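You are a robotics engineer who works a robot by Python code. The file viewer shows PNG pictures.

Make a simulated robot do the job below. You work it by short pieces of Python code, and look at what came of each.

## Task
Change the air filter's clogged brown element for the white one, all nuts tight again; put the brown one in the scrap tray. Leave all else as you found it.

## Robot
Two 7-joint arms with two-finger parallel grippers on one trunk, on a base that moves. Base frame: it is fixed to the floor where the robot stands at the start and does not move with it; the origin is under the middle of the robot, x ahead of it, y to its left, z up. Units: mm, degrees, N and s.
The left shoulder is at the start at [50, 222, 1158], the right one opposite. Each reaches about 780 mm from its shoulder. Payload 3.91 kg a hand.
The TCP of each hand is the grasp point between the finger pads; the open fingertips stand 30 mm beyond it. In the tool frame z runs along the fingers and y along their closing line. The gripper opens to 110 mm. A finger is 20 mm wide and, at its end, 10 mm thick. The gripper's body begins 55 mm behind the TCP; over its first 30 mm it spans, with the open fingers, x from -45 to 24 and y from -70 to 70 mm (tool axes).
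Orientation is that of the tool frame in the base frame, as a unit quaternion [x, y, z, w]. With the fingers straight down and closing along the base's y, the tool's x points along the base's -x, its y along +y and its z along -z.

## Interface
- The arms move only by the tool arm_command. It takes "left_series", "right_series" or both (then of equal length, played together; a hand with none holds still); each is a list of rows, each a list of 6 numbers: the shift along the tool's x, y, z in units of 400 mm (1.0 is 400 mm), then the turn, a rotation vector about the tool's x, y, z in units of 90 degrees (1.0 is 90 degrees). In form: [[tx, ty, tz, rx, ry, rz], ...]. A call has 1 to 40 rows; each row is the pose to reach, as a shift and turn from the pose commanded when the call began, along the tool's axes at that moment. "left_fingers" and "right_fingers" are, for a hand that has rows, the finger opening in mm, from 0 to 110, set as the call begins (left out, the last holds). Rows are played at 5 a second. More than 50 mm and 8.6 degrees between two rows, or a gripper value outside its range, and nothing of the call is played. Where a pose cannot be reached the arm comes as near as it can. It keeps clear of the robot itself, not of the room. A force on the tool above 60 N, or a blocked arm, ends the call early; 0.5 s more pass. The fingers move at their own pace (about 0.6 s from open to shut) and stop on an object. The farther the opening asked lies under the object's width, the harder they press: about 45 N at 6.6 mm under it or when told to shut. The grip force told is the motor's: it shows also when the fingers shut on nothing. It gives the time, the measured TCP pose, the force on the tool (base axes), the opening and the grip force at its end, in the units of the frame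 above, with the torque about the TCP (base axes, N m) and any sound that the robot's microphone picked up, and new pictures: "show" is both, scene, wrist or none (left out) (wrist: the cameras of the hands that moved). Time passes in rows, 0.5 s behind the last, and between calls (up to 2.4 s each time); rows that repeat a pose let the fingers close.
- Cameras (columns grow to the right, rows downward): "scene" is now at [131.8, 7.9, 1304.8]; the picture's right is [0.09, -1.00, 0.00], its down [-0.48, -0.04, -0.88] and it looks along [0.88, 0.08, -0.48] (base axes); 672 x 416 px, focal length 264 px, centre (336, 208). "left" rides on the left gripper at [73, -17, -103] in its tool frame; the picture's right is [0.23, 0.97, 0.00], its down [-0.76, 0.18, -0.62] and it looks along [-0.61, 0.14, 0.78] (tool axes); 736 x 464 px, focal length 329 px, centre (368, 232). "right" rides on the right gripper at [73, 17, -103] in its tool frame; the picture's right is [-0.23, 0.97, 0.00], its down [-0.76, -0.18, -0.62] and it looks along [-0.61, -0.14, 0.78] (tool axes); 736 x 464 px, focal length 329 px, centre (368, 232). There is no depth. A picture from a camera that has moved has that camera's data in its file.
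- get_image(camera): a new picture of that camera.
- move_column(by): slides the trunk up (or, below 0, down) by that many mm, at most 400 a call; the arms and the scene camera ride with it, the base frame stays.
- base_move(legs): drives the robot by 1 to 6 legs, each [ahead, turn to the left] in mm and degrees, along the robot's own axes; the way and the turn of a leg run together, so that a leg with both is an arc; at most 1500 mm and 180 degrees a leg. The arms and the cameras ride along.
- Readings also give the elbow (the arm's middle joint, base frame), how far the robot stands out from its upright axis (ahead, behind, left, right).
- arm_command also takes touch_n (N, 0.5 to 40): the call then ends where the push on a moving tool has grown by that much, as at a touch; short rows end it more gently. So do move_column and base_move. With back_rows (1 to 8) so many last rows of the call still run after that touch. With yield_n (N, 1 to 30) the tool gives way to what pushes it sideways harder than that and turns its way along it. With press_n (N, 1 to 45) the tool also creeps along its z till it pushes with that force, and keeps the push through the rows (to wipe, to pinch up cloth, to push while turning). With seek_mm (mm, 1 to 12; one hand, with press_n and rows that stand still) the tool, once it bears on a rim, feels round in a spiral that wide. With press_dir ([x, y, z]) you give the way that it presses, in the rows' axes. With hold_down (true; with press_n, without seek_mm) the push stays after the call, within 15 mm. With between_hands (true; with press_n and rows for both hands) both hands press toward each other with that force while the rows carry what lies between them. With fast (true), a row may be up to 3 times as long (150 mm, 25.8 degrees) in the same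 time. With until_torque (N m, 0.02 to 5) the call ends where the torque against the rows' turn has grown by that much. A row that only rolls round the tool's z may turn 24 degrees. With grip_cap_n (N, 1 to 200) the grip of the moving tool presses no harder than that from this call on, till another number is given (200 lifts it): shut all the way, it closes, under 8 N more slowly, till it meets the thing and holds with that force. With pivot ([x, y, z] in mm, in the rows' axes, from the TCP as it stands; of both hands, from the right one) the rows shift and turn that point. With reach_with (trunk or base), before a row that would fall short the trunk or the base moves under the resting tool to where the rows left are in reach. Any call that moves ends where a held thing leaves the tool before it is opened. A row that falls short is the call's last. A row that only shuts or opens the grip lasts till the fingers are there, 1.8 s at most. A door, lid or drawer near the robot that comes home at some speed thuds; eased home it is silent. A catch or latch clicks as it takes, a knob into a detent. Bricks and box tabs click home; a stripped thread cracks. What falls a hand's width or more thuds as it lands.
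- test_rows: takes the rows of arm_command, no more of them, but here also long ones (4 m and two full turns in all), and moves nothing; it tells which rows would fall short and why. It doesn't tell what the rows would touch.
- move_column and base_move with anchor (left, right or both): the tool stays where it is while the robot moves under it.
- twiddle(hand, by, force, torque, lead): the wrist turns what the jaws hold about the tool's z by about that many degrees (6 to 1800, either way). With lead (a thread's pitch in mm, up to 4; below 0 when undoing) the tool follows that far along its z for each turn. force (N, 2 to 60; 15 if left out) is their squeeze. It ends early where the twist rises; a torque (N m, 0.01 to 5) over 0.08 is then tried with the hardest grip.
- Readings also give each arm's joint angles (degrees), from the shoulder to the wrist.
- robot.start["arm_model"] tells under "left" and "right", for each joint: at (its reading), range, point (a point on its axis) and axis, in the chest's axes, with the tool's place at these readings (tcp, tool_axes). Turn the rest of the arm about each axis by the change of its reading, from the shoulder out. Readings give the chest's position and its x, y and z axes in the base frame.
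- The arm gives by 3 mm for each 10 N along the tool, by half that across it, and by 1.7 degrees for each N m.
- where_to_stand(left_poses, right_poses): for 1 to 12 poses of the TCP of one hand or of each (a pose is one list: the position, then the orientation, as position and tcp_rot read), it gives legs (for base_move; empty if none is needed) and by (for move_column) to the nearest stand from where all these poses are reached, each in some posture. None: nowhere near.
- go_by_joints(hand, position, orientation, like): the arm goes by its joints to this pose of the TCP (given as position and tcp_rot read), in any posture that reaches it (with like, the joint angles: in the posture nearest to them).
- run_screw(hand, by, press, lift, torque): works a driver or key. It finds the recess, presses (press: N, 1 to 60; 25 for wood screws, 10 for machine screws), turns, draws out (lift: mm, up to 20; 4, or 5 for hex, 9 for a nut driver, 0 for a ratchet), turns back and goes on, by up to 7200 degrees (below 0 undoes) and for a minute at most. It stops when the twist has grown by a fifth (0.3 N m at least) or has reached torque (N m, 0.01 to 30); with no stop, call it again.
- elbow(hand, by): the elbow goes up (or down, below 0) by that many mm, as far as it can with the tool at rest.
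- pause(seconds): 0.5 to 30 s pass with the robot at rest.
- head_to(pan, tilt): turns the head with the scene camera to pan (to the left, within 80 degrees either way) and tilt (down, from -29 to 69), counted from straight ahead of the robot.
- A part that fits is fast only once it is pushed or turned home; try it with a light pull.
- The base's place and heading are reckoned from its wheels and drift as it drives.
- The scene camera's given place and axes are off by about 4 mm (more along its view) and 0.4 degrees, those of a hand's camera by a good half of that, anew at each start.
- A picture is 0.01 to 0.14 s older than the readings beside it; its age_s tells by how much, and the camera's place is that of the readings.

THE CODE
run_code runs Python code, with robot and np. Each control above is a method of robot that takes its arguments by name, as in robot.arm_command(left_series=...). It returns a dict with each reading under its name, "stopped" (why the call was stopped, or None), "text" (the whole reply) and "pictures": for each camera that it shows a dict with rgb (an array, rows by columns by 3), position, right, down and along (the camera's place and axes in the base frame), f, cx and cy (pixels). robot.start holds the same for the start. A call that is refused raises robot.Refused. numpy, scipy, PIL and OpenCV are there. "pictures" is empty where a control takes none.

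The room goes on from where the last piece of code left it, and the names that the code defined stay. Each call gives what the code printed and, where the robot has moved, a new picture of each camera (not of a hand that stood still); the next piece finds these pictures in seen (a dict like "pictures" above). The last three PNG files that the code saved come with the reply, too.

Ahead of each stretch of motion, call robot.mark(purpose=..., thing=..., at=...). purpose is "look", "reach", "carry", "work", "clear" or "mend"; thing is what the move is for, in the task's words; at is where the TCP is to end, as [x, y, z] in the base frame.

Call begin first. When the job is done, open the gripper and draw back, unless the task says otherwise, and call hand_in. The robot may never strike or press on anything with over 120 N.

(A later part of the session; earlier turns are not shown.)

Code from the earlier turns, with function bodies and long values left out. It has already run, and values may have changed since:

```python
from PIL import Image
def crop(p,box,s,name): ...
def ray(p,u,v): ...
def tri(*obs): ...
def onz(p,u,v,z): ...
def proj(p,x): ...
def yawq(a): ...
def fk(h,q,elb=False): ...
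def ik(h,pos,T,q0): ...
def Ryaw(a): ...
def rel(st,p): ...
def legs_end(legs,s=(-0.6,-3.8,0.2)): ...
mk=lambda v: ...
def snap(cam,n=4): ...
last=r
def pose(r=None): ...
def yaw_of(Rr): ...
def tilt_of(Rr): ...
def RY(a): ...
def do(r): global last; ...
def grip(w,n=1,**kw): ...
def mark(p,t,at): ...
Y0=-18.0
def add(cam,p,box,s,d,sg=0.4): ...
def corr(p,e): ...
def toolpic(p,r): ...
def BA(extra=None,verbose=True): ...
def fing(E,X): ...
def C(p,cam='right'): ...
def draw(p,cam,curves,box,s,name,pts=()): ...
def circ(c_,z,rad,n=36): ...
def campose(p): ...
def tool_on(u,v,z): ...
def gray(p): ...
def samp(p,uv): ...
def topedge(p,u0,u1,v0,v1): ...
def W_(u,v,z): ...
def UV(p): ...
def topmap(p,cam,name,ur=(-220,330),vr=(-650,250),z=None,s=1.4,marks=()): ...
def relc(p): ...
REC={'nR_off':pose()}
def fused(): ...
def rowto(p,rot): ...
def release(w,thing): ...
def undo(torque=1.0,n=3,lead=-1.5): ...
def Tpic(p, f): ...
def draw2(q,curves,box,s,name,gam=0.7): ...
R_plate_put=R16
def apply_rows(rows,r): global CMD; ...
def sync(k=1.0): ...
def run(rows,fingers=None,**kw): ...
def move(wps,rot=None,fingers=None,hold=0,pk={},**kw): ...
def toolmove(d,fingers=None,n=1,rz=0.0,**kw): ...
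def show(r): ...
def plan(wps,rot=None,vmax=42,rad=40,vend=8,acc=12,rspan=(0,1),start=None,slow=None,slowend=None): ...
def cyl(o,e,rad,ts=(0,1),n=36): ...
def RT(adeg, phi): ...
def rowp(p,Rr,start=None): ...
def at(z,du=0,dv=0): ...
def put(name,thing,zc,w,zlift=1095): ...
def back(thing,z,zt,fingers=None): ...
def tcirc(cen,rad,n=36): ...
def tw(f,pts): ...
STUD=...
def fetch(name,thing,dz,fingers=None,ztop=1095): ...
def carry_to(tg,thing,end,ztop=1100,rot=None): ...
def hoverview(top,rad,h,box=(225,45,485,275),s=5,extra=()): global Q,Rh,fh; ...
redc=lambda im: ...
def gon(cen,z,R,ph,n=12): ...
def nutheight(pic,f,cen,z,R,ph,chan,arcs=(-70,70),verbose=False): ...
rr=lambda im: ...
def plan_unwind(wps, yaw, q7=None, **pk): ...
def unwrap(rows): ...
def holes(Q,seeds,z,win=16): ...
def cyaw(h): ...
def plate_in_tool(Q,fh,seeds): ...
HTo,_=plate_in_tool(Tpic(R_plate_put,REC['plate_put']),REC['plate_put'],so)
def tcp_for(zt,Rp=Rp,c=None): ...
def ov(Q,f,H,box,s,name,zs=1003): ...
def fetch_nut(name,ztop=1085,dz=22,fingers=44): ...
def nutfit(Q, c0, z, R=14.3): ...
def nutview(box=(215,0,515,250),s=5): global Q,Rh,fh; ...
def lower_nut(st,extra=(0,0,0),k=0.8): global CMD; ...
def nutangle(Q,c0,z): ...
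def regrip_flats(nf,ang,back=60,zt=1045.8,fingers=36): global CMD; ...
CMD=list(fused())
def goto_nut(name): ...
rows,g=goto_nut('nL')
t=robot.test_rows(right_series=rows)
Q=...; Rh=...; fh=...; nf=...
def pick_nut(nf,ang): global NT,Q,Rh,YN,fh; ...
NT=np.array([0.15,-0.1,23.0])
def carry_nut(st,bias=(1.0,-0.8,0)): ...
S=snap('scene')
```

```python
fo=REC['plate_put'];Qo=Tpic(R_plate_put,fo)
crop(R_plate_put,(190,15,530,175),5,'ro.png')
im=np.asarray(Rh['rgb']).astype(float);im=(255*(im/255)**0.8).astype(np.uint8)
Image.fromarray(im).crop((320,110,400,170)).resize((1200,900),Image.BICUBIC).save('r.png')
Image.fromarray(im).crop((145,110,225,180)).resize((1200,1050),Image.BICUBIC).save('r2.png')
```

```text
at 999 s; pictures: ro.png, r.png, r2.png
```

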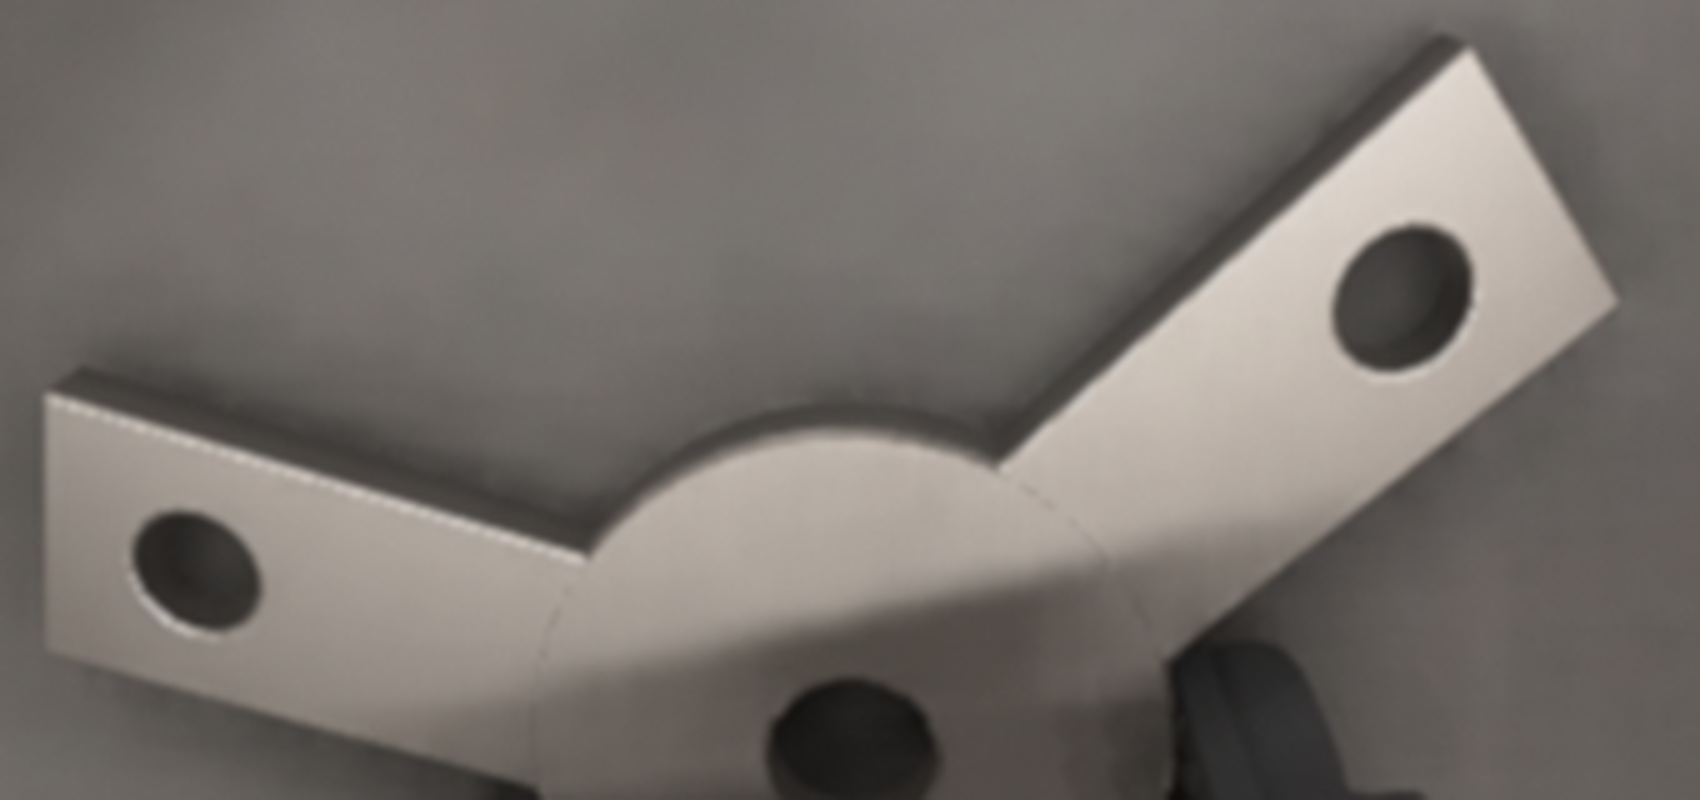

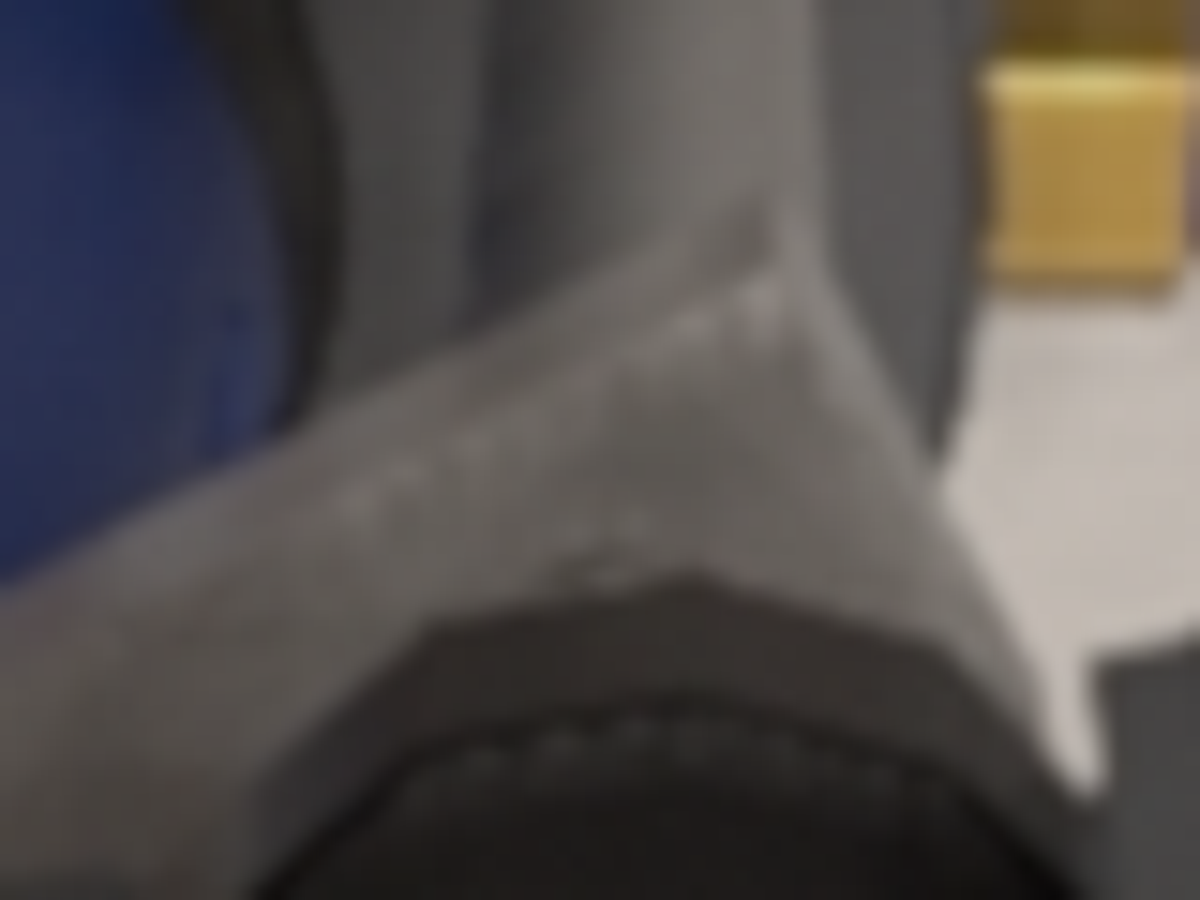

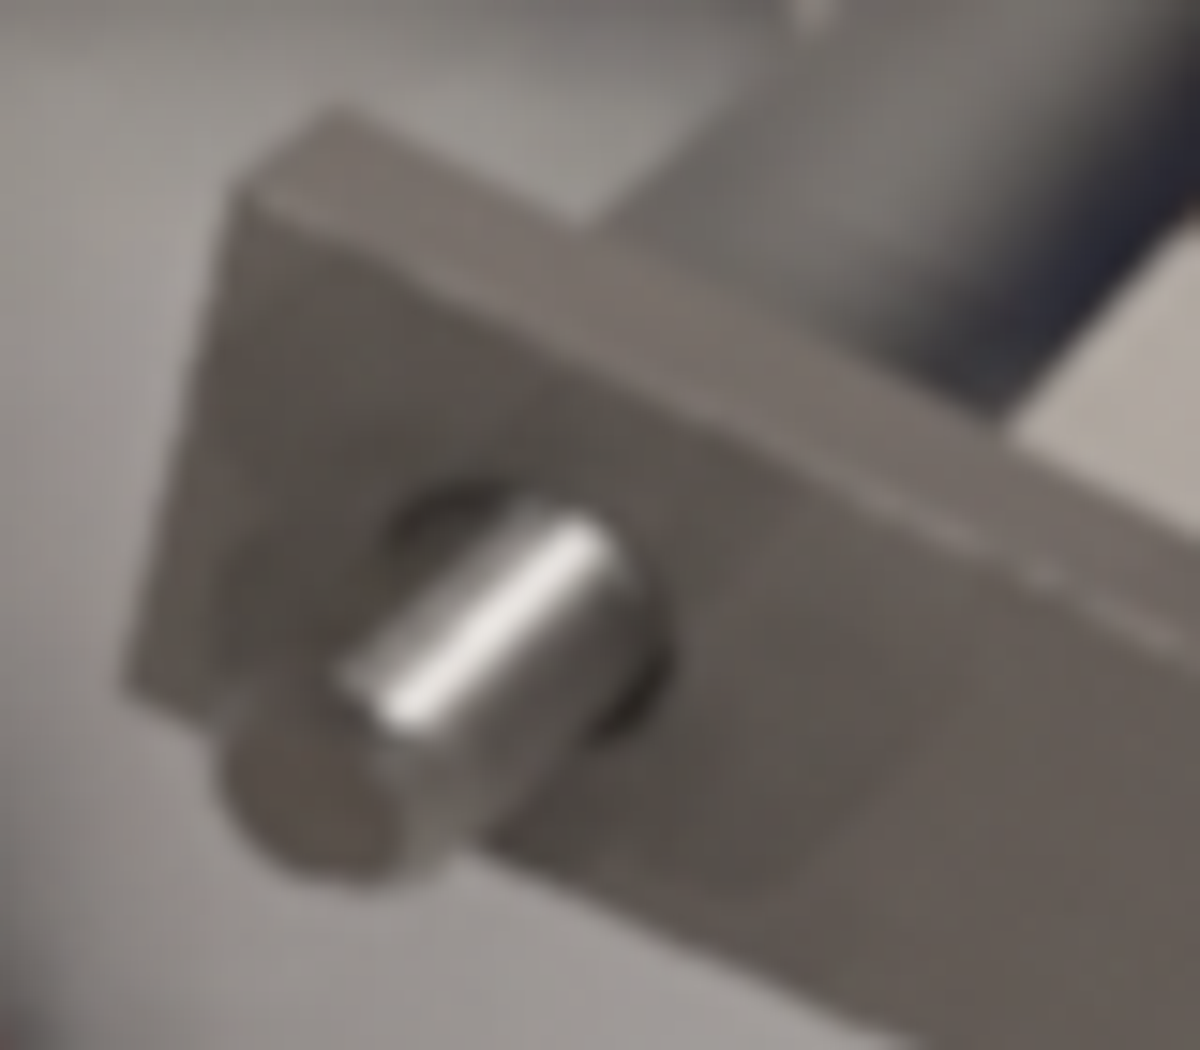

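```python
from scipy.optimize import least_squares
zo=(fo[0]+fo[1].apply(HTo.mean(0)))[2]
def po(u,v): return onz(Qo,190+u/5,15+v/5,zo)[:2]
M={'Ra':po(45,392),'Rb':po(45,652),'La':po(1471,43),'Lb':po(1621,299),'Rh':po(196,573),'Lh':po(1404,299),'jL':po(997,467),'jR':po(590,556)}
obs={'Ra':(145+232/15,110+183/15),'Rb':(145+118/15,110+692/15),'La':(320+785/15,110+262/15),'Rh':(145+527/15,110+617/15),'jL':(150+777/5,60+515/5),'jR':(150+465/5,60+510/5)}
c0=(M['Rh']+M['Lh'])/2;t0=(STUD['sR']+STUD['sL'])[:2]/2
def mp(x,k):
    a=np.radians(x[2]);Rm=np.array([[np.cos(a),-np.sin(a)],[np.sin(a),np.cos(a)]]);return np.r_[t0+x[:2]+Rm@(M[k]-c0),1012.6+x[3]]
s=least_squares(lambda x:np.concatenate([(proj(Q,mp(x,k))-obs[k])*(0.4 if k[0]=='j' else 1) for k in obs]),[0,0,1,0])
print(s.x,np.round(s.fun,2))
print('Lh',mp(s.x,'Lh'),'Rh',mp(s.x,'Rh'),'stud R top',onz(Q,145+322/15,110+785/15,1028.7+s.x[3]))
print(STUD, fh[0]+fh[1].apply(NT))
print('post mid',onz(Q,320+(478+828)/30,110+200/15,1000)[:2],onz(Q,320+(490+815)/30,110+10/15,975)[:2])
```

```text
[-1.22  0.23  0.82 -0.43] [ 0.16 -0.27  0.03  0.37  0.07 -0.03 -0.07 -0.12 -0.37  0.19 -0.15 -0.02]
Lh [ 652.99  208.53 1012.17] Rh [ 623.24  117.76 1012.17] stud R top [ 622.07  119.29 1028.27]
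{'sB': array([ 717.73,  137.21, 1028.7 ]), 'sL': array([ 654.17,  208.17, 1028.7 ]), 'sR': array([ 624.5 ,  117.65, 1028.7 ])} [ 652.41  210.12 1046.64]
post mid [641.03 212.73] [642.46 212.06]
at 999 s; pictures: none, as the robot has not moved
```

```python
w1=CMD[0]+np.array([-0.2,-0.5,-2.0]);e=w1.copy();e[2]=1029+NT[2]
r=move([w1,e],None,pk=dict(vmax=2.5,vend=2.0,rad=1),touch_n=3.5)
nutview(box=(265,80,465,240),s=6)
print('nut top',fh[0][2]-NT[2],'pos',fh[0]+fh[1].apply(NT))
```

```text
t 1001.9 pos [ 655.   207.9 1054.1] F [2.4, -3.2, 0.5] T [-0.06, -0.02, 0.02] w 26.8 g 46.0 q7 -102.2 chest [256.5, 223.7, 1161.1]
   > stopped in row 9 (right hand): the force on the tool changed by as much as was asked; the commanded pose now lies on the row's line, as far along as the tool got
   fused [ 654.38  207.95 1053.58] uv [-26.71  48.16] yaw -3.70 [ 0.31 -0.19] | fused-cmd [ 1.25 -0.61 -0.01] -0.05
nut top 1030.5797626419944 pos [ 654.35  207.79 1030.58]
at 1002 s; pictures: scene, right, r.png
```

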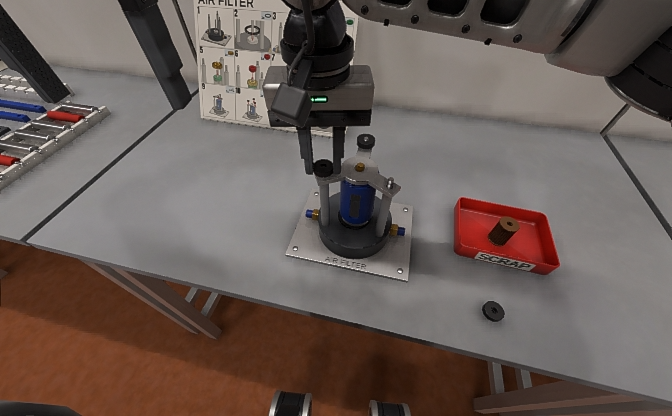

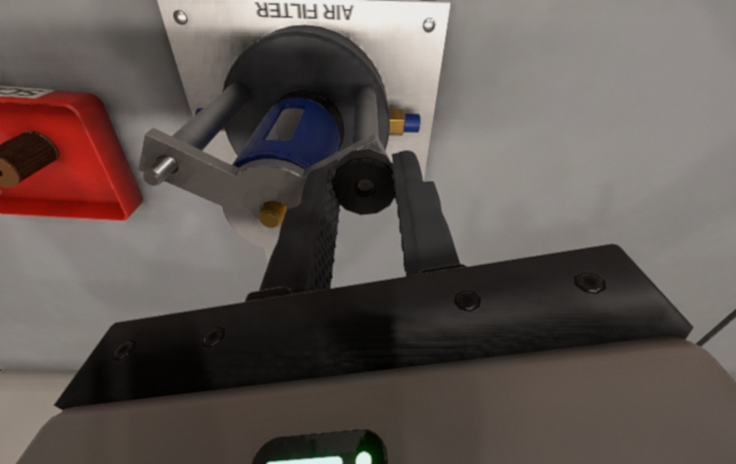

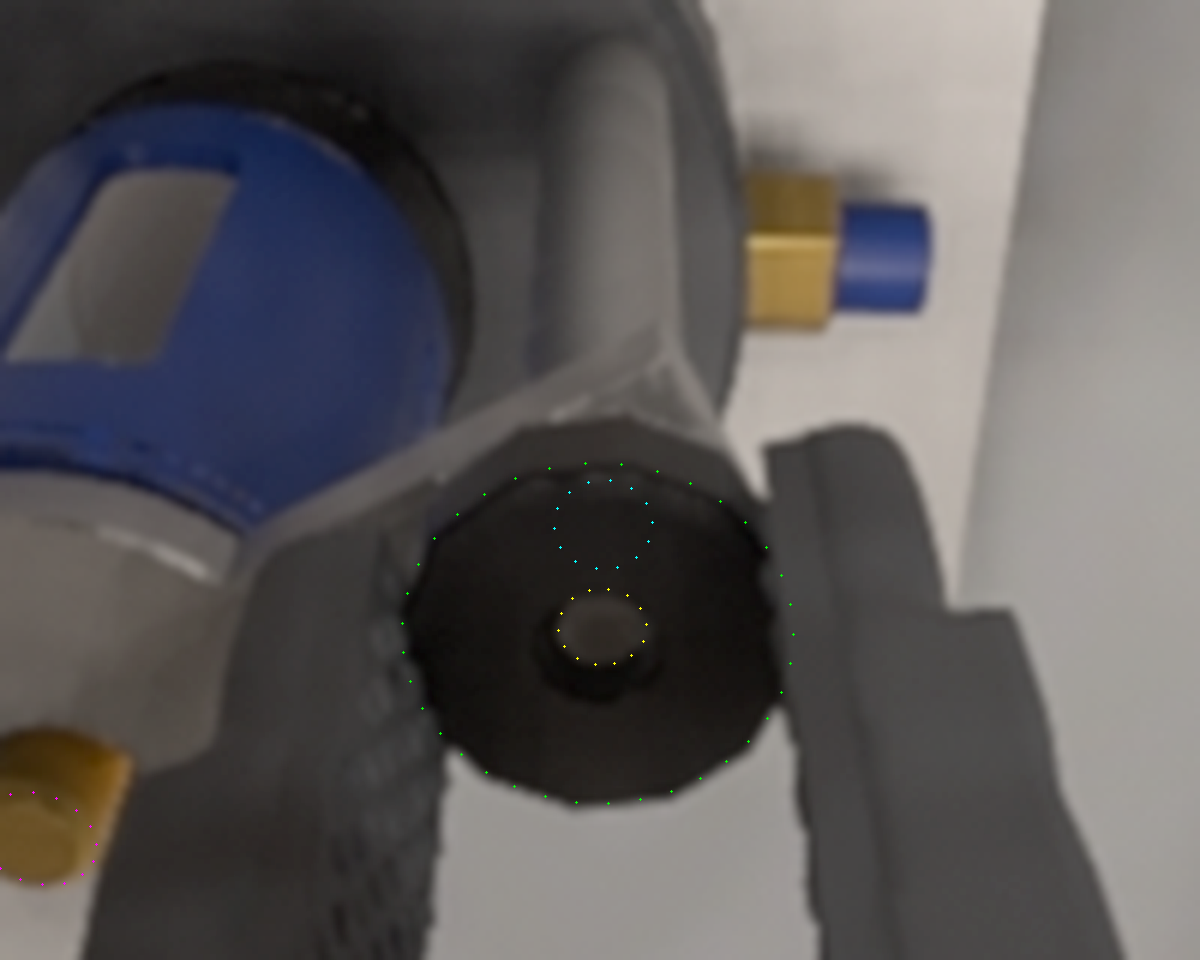

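```python
end=STUD['sL'].copy();end[2]=1048.5
mark('work','black nut',end)
r=do(robot.twiddle(hand='right',by=1800,lead=1.5,force=20,torque=0.4))
CMD=list(fused());fh=fused();print(fh[0],yaw_of(fh[1]),tilt_of(fh[1]),r.get("right joints allow a turn about the tool's z of"))
Rh=snap('right');Q=Tpic(Rh,fh)
nf=nutfit(Q,STUD['sL'],1027);print(nf,nf[:2]-fh[0][:2],nutangle(Q,nf,1027))
draw2(Q,[circ(np.r_[nf[:2],0],1028.7,3.3,14),circ(np.r_[nf[:2],0],1027,14.5,24)],(265,100,465,260),6,'r.png',gam=0.6)
```

```text
t 1061.3 pos [ 655.7  207.  1048.8] F [-0.3, 0.0, -0.6] T [0.01, 0.0, 0.01] w 42.1 g 0.1 q7 172.7 chest [256.3, 223.9, 1161.3]
   > right_mean force: [0.05, 0.02, -0.16]
   > fingers rolled: 1190.0
   > strokes: 7
[ 654.31  206.59 1048.81] 65.63057153390965 [0.15 0.29] None
[654.36 206.68  14.57] [0.04 0.09] (np.float64(12.984114900166764), np.float64(0.1693142749997572), array([14.54,  0.07,  0.07]))
at 1061 s; pictures: scene, right, r.png
```

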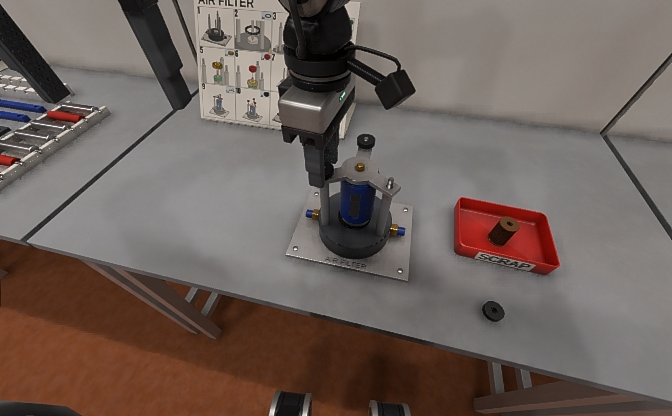

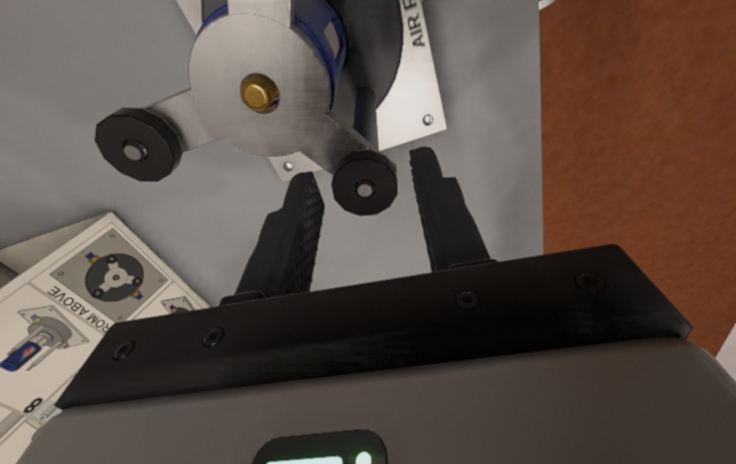

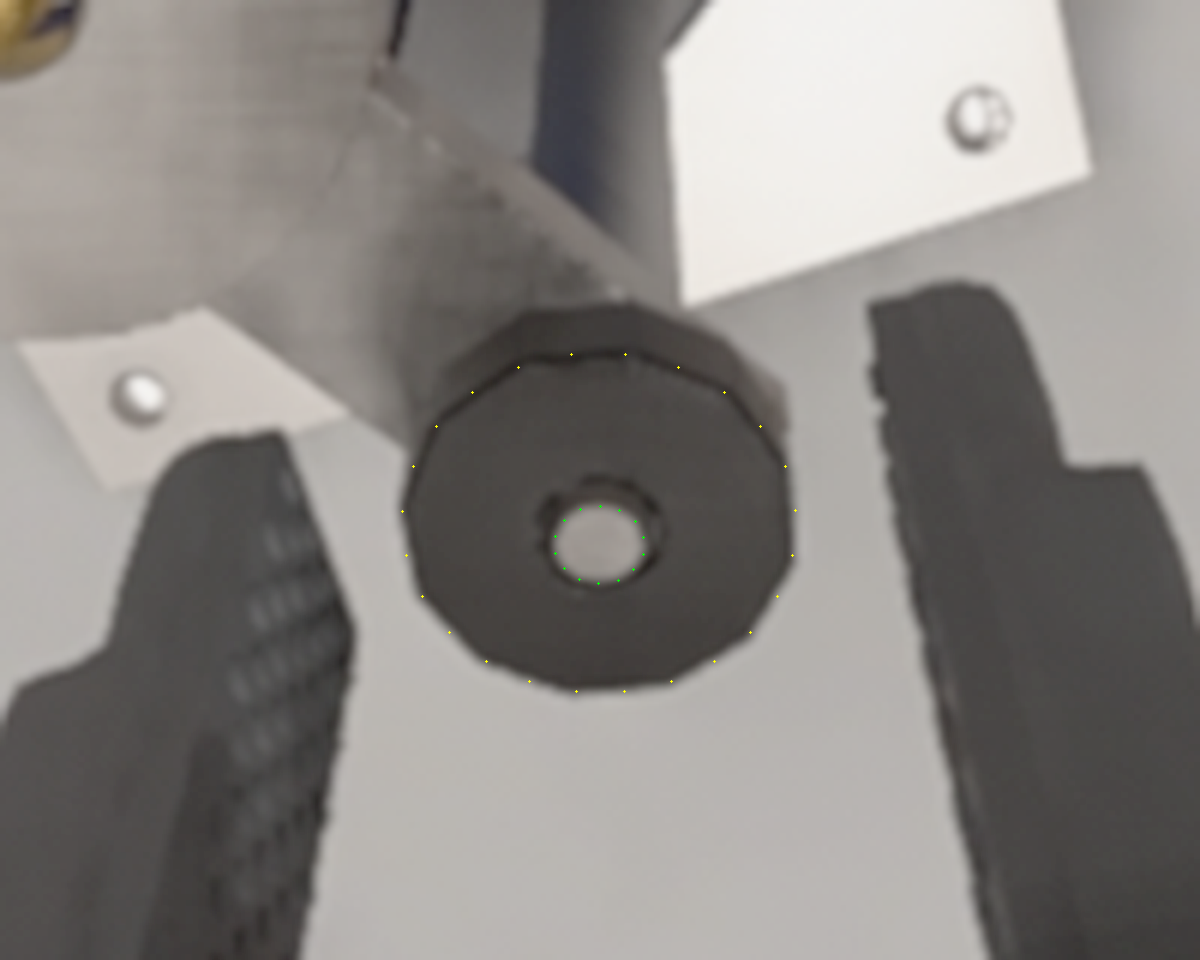

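```python
def finish_nut(nf,ang,back=320,zt=1047.2,fast=168):
    global CMD
    y=yaw_of(CMD[1]);want=(ang-15)%30
    d=back+((want-(y+back)+15)%30-15)
    q7=last['right_joint angles'][6]
    if q7-d<-168: d-=30
    sh=CMD[1].inv().apply(np.r_[nf[:2],zt]-fh[0]);n=int(np.ceil(abs(d)/23))
    rows=[[float(x)/400 for x in sh*(i+1)/n]+[0.,0.,float(-d*(i+1)/n/90)] for i in range(n)]
    t=robot.test_rows(right_series=rows);print(d,t['text'][:200]);assert 'every row' in t['text']
    r=run(rows,38);assert not r['stopped']
    r=grip(0)
    n=12;r=do(robot.arm_command(right_series=[[0,0,1.5*fast*(i+1)/n/360/400,0,0,fast*(i+1)/n/90] for i in range(n)],until_torque=0.35))
    return r
mark('work','black nut',np.r_[nf[:2],1046.2])
r=finish_nut(nf,13.0)
print(r['right_torque'],r.get("right joints allow a turn about the tool's z of"))
Rh=snap('right');fh=fused();Q=Tpic(Rh,fh);print(fh[0],yaw_of(fh[1]))
draw2(Q,[circ(np.r_[nf[:2],0],1028.7,3.3,14),circ(np.r_[nf[:2],0],1026.3,14.5,24)],(265,100,465,260),6,'r.png',gam=0.6)
```

```text
322.36942846609037 every row is in reach
t 1064.8 pos [ 655.2  208.  1047. ] F [0.9, 0.0, 0.7] T [-0.04, -0.01, 0.04] w 38.3 g 0.0 q7 -135.0 chest [256.5, 225.0, 1160.4]
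   fused [ 654.36  207.9  1046.77] uv [-26.71  48.1 ] yaw 28.38 [-0.02  0.16] | fused-cmd [ 0.01  1.22 -0.43] 0.38
t 1065.3 pos [ 655.   208.2 1047.5] F [-0.3, 1.1, 0.7] T [-0.05, -0.11, 0.03] w 27.7 g 45.3 q7 -135.0 chest [256.5, 225.1, 1160.4]
   > right_mean force: [-0.02, -0.13, 0.34]
t 1068.1 pos [ 655.2  208.4 1046.8] F [2.4, 4.4, 2.2] T [-0.06, -0.19, 0.01] w 26.7 g 44.7 q7 30.5 chest [255.6, 225.0, 1162.2]
[-0.06, -0.19, 0.01] [180.0, -200.0]
[ 654.87  207.69 1046.31] -139.7484509395253
at 1068 s; pictures: scene, right, r.png
```

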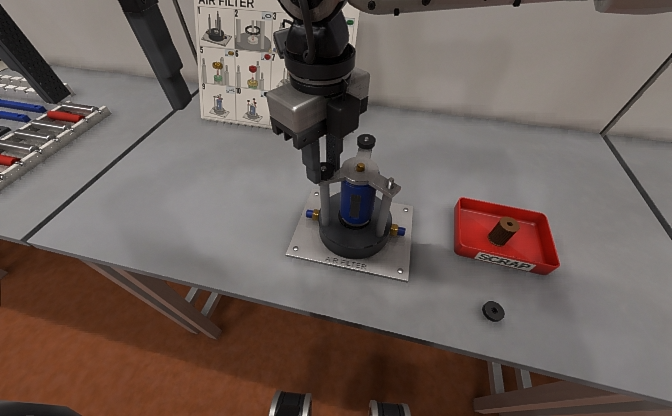

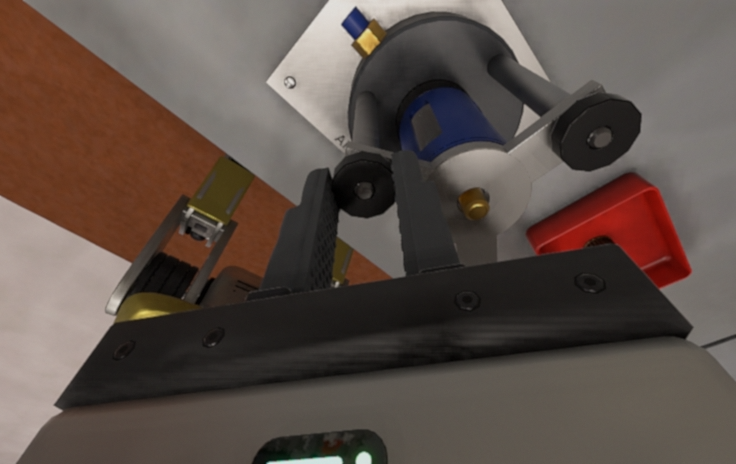

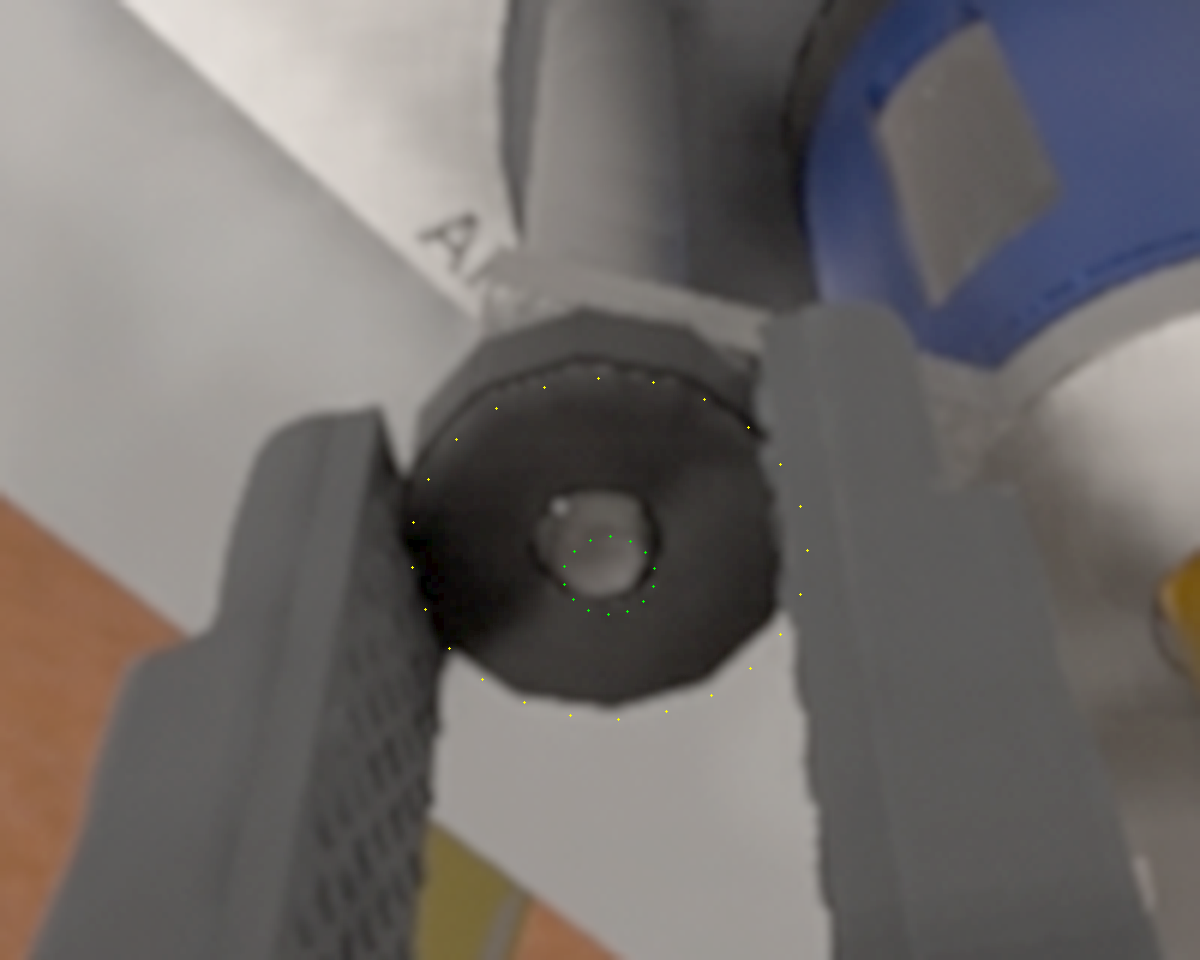

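```python
def final_turn(total=170,step=5.0,tq=0.6):
    F=np.array(last['right_wrist_force']);F[2]=0
    sh=fused()[1].inv().apply(F*0.12);n=int(total/step)
    rows=[[float(sh[0]*min(1,(i+1)/4)/400),float(sh[1]*min(1,(i+1)/4)/400),1.5*step*(i+1)/360/400,0.,0.,step*(i+1)/90] for i in range(n)]
    f0=fused();R0=snap('right')
    r=do(robot.arm_command(right_series=rows,until_torque=tq))
    f1=fused();R1=snap('right');print('turned',(yaw_of(f0[1])-yaw_of(f1[1]))%360,f1[0],r['right_torque'],r.get("right joints allow a turn about the tool's z of"))
    a=np.asarray(R0['rgb']).astype(np.uint8);b=np.asarray(R1['rgb']).astype(np.uint8)
    im=np.hstack([a[120:250,300:430],b[120:250,300:430]]);im=(255*(im/255)**0.65).astype(np.uint8)
    Image.fromarray(im).resize((1560,780),Image.LANCZOS).save('cmp.png')
    return r
r=final_turn()
```

```text
t 1074.8 pos [ 654.8  207.5 1045.8] F [1.2, -0.9, 0.3] T [0.0, 0.26, -0.17] w 26.4 g 44.5 q7 145.1 chest [256.4, 223.7, 1160.1]
   > stopped in row 25 (right hand): the torque grew by the amount asked; the commanded pose is now the measured one
turned 122.05939700675862 [ 653.9   207.97 1046.06] [0.0, 0.26, -0.17] [50.0, -320.0]
at 1075 s; pictures: scene, right, cmp.png
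```

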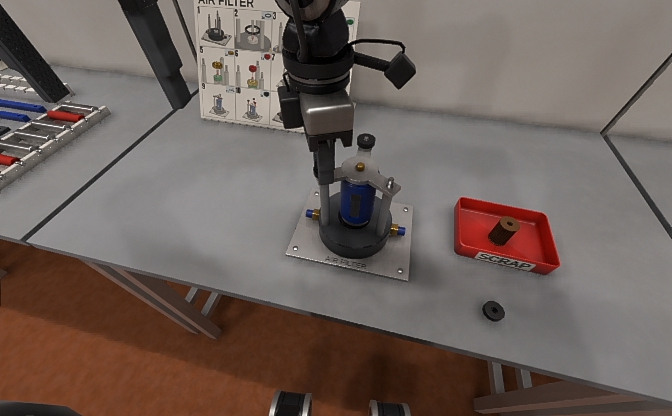

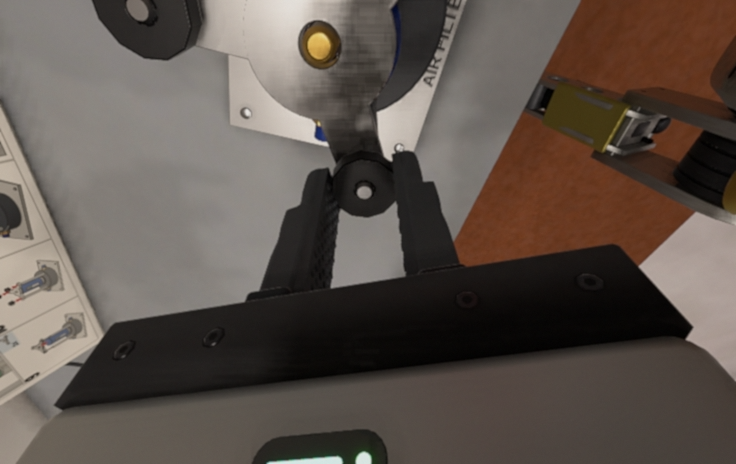

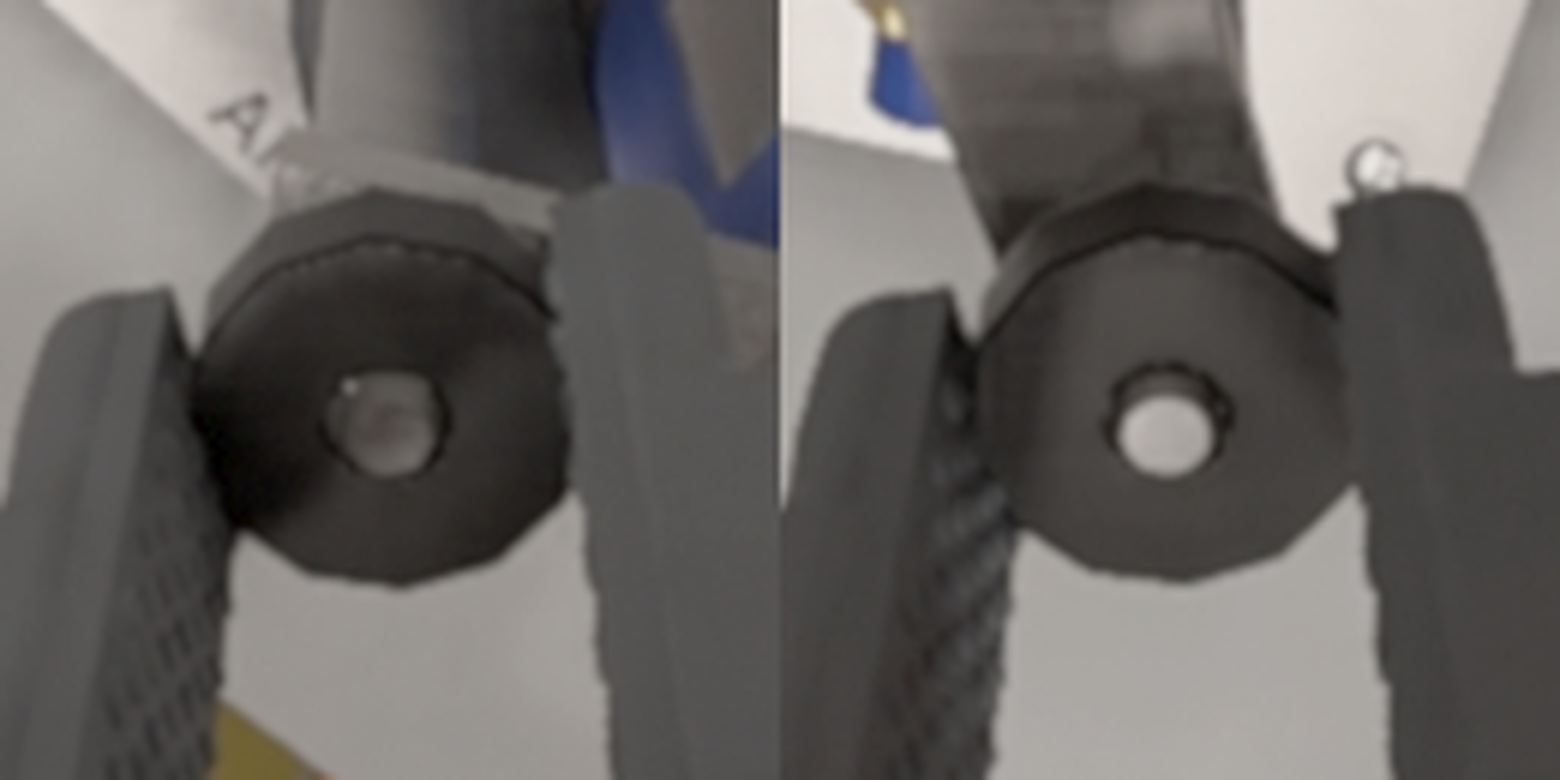

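```python
CMD=list(fused())
r=release(42,'black nut')
rows,g=goto_nut('nR')
t=robot.test_rows(right_series=rows);print(t['text'][:300])
if 'every row' in t['text'] and len(rows)<=40:
    r=run(rows);assert not r['stopped']
    Rh=snap('right');fh=fused();Q=Tpic(Rh,fh)
    nf=nutfit(Q,g,864);na=nutangle(Q,nf,864);print(nf,nf[:2]-fh[0][:2],na)
    draw2(Q,[circ(np.r_[nf[:2],0],864,14.5,24),circ(np.r_[nf[:2],0],864,4,12)],(265,60,465,220),6,'r.png',gam=0.7)
    S=snap('scene');crop(S,(300,110,420,220),9,'s.png')
```

```text
t 1075.3 pos [ 654.7  207.7 1045.9] F [-0.3, -0.7, -0.9] T [0.03, 0.0, 0.01] w 41.5 g 0.1 q7 144.9 chest [256.5, 223.7, 1160.1]
   > right_mean force: [0.09, -0.21, 0.02]
37 243.8078479462839
every row is in reach
t 1083.2 pos [492.7 -42.4 905.9] F [-0.7, -0.5, -0.2] T [-0.02, 0.0, 0.01] w 41.5 g 0.1 q7 -97.8 chest [256.5, 223.8, 1160.6]
   fused [492.92 -41.9  906.6 ] uv [-103.06 -239.36] yaw -17.72 [-0.13  0.15] | fused-cmd [ 1.9   0.68 -0.26] 0.28
[490.3  -40.64  14.75] [-2.62  1.26] (np.float64(10.819655644585781), np.float64(0.22793505123776497), array([14.8 ,  0.03,  0.06]))
at 1083 s; pictures: scene, right, r.png, s.png
```

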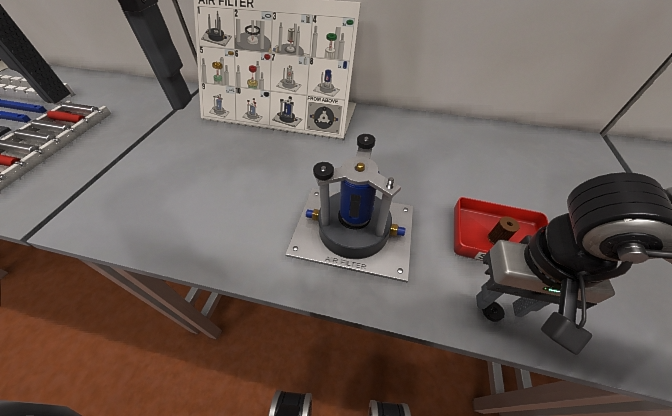

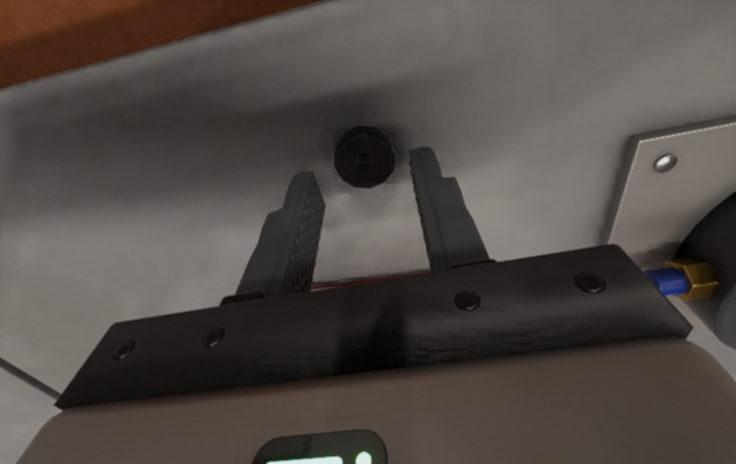

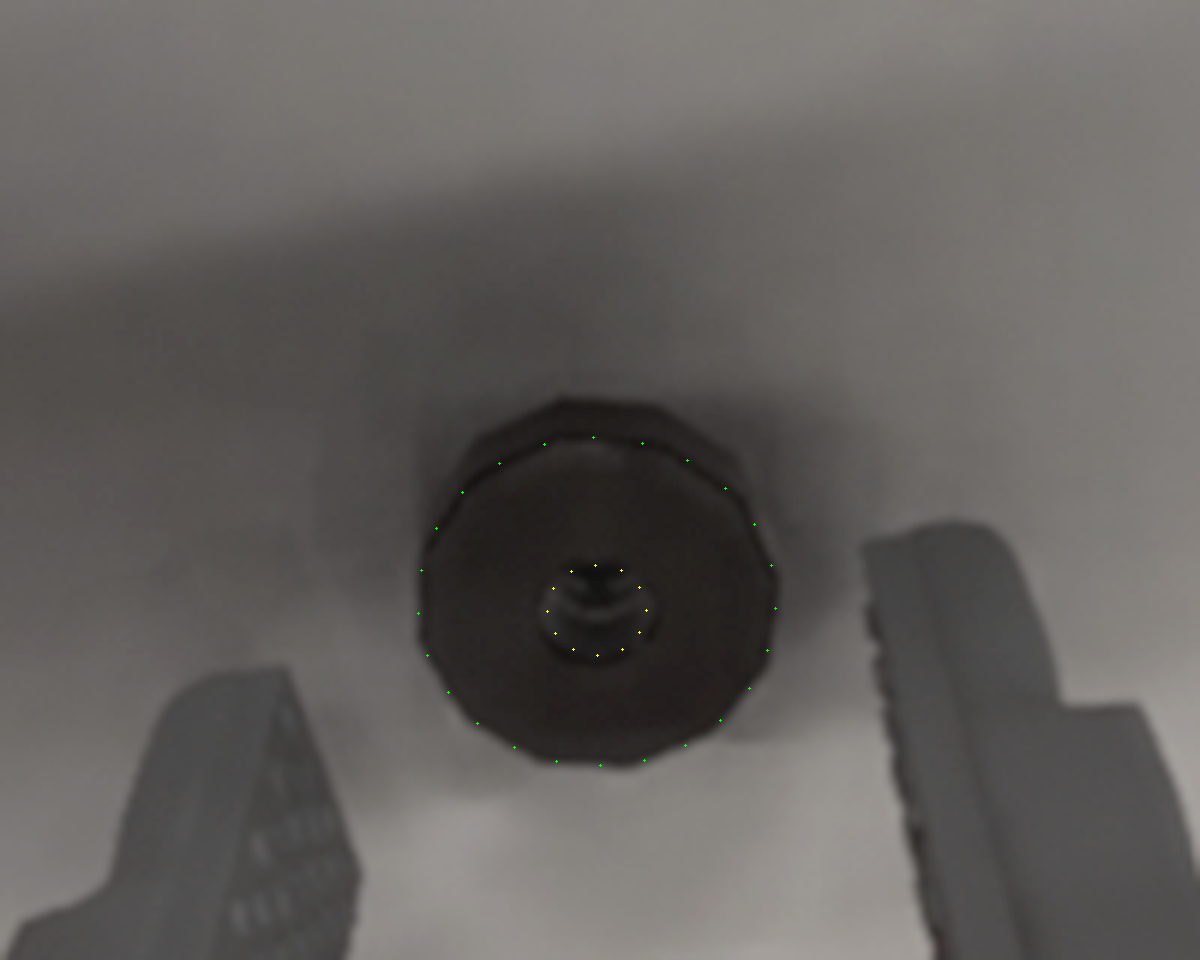

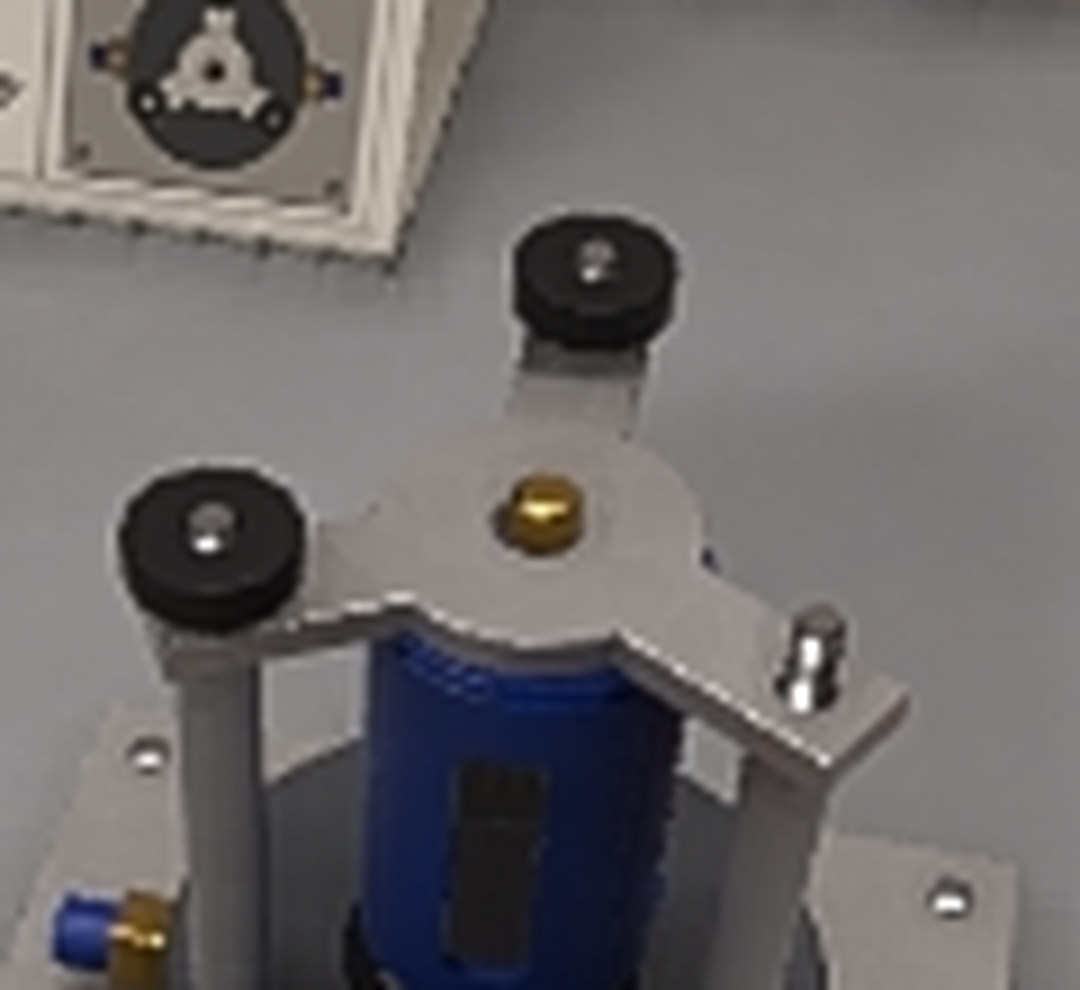

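```python
pick_nut(nf,na[0])
```

```text
t 1084.2 pos [491.5 -41.8 885.1] F [-0.2, -0.4, 0.6] T [0.0, 0.0, 0.01] w 37.7 g 0.1 q7 -110.8 chest [256.5, 223.7, 1160.6]
   fused [491.55 -42.36 885.24] uv [-104.22 -240.22] yaw -3.73 [-0.1   0.01] | fused-cmd [ 2.89 -0.92  0.08] 0.45
before grip [ 1.35 -0.29 21.24]
t 1084.8 pos [491.4 -41.9 885. ] F [0.4, -0.7, -0.5] T [-0.02, -0.01, 0.02] w 27.6 g 44.6 q7 -110.8 chest [256.5, 223.7, 1160.6]
   > right_mean force: [-0.2, 0.13, 0.46]
NT [ 1.11  0.01 21.14] -4.180344355414221
at 1085 s; pictures: scene, right, r.png
```

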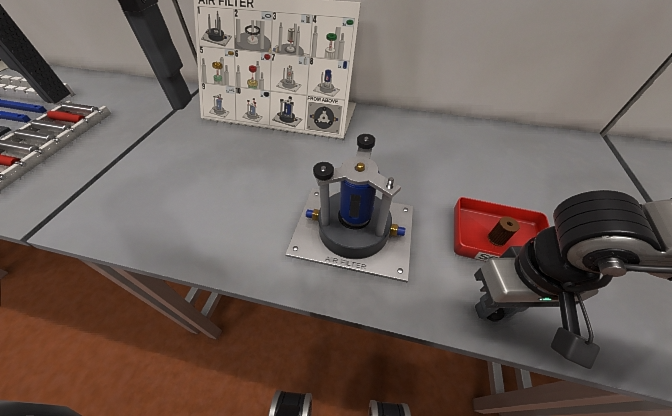

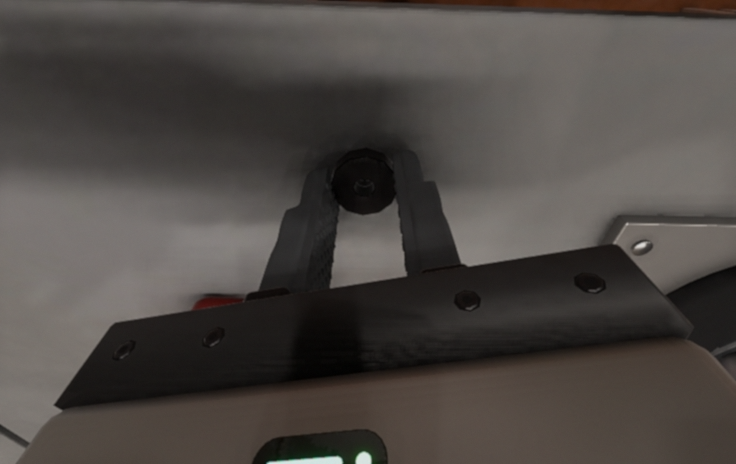

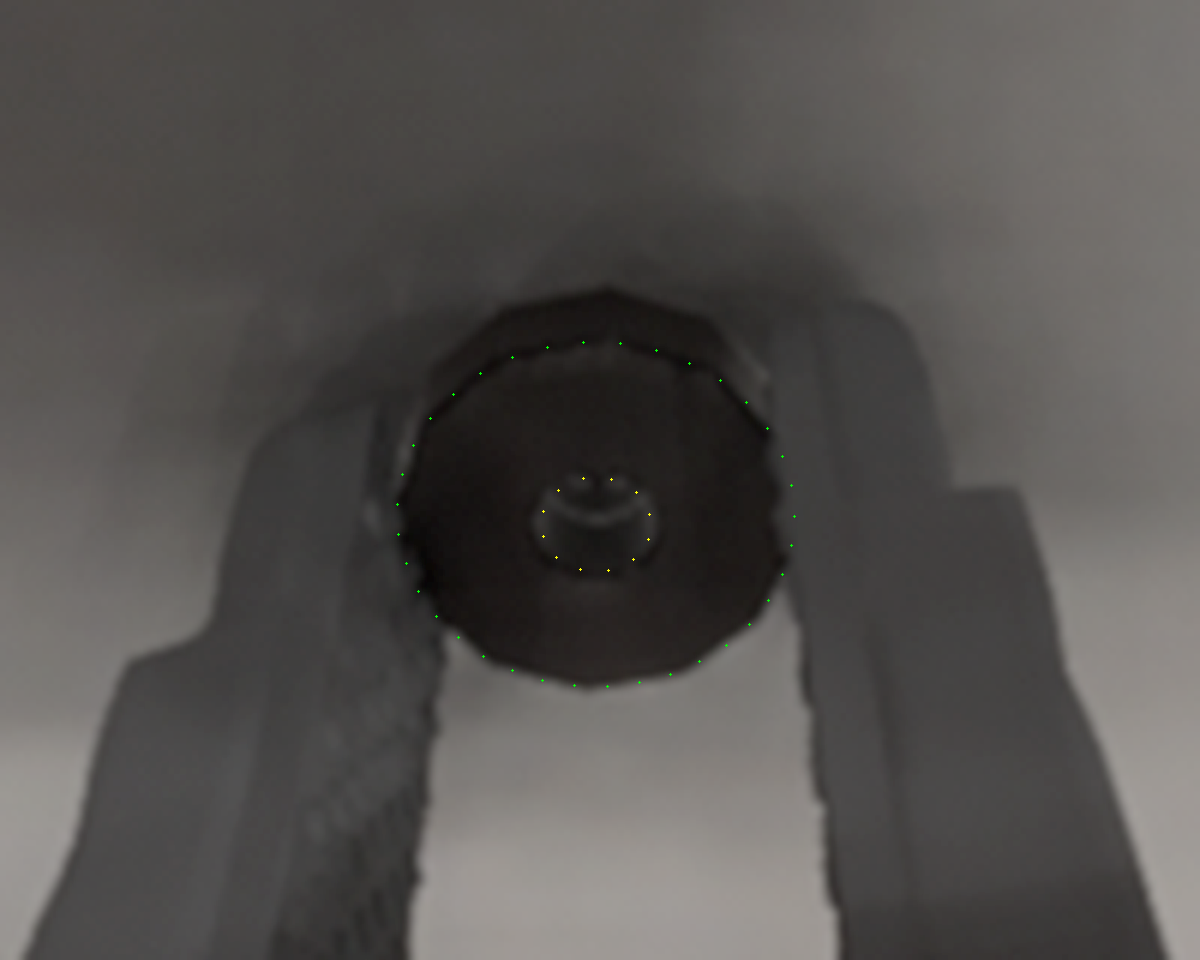

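```python
NT=np.array([0.75,-0.05,21.8])
carry_nut('sR',bias=(1.6,-0.5,0));nutview(box=(290,40,590,280),s=5)
print(fh[0]+fh[1].apply(NT)-STUD['sR'])
im=np.asarray(Rh['rgb']).astype(float);im=(255*(im/255)**0.8).astype(np.uint8)
Image.fromarray(im).crop((320,110,420,180)).resize((1500,1050),Image.BICUBIC).save('r2.png')
S=snap('scene');crop(S,(330,130,430,230),9,'s.png')
```

```text
t 1088.5 pos [ 626.7  118.5 1073.1] F [1.1, 0.6, -0.2] T [-0.03, 0.07, 0.0] w 27.5 g 44.8 q7 -106.9 chest [256.8, 224.9, 1160.6]
   fused [ 626.5   117.89 1071.96] uv [-25.4  -46.12] yaw -3.72 [-0.16  0.09] | fused-cmd [ 2.85 -0.26  1.16] 0.46
[ 1.19  0.27 21.46]
at 1089 s; pictures: scene, right, r.png, r2.png, s.png
```

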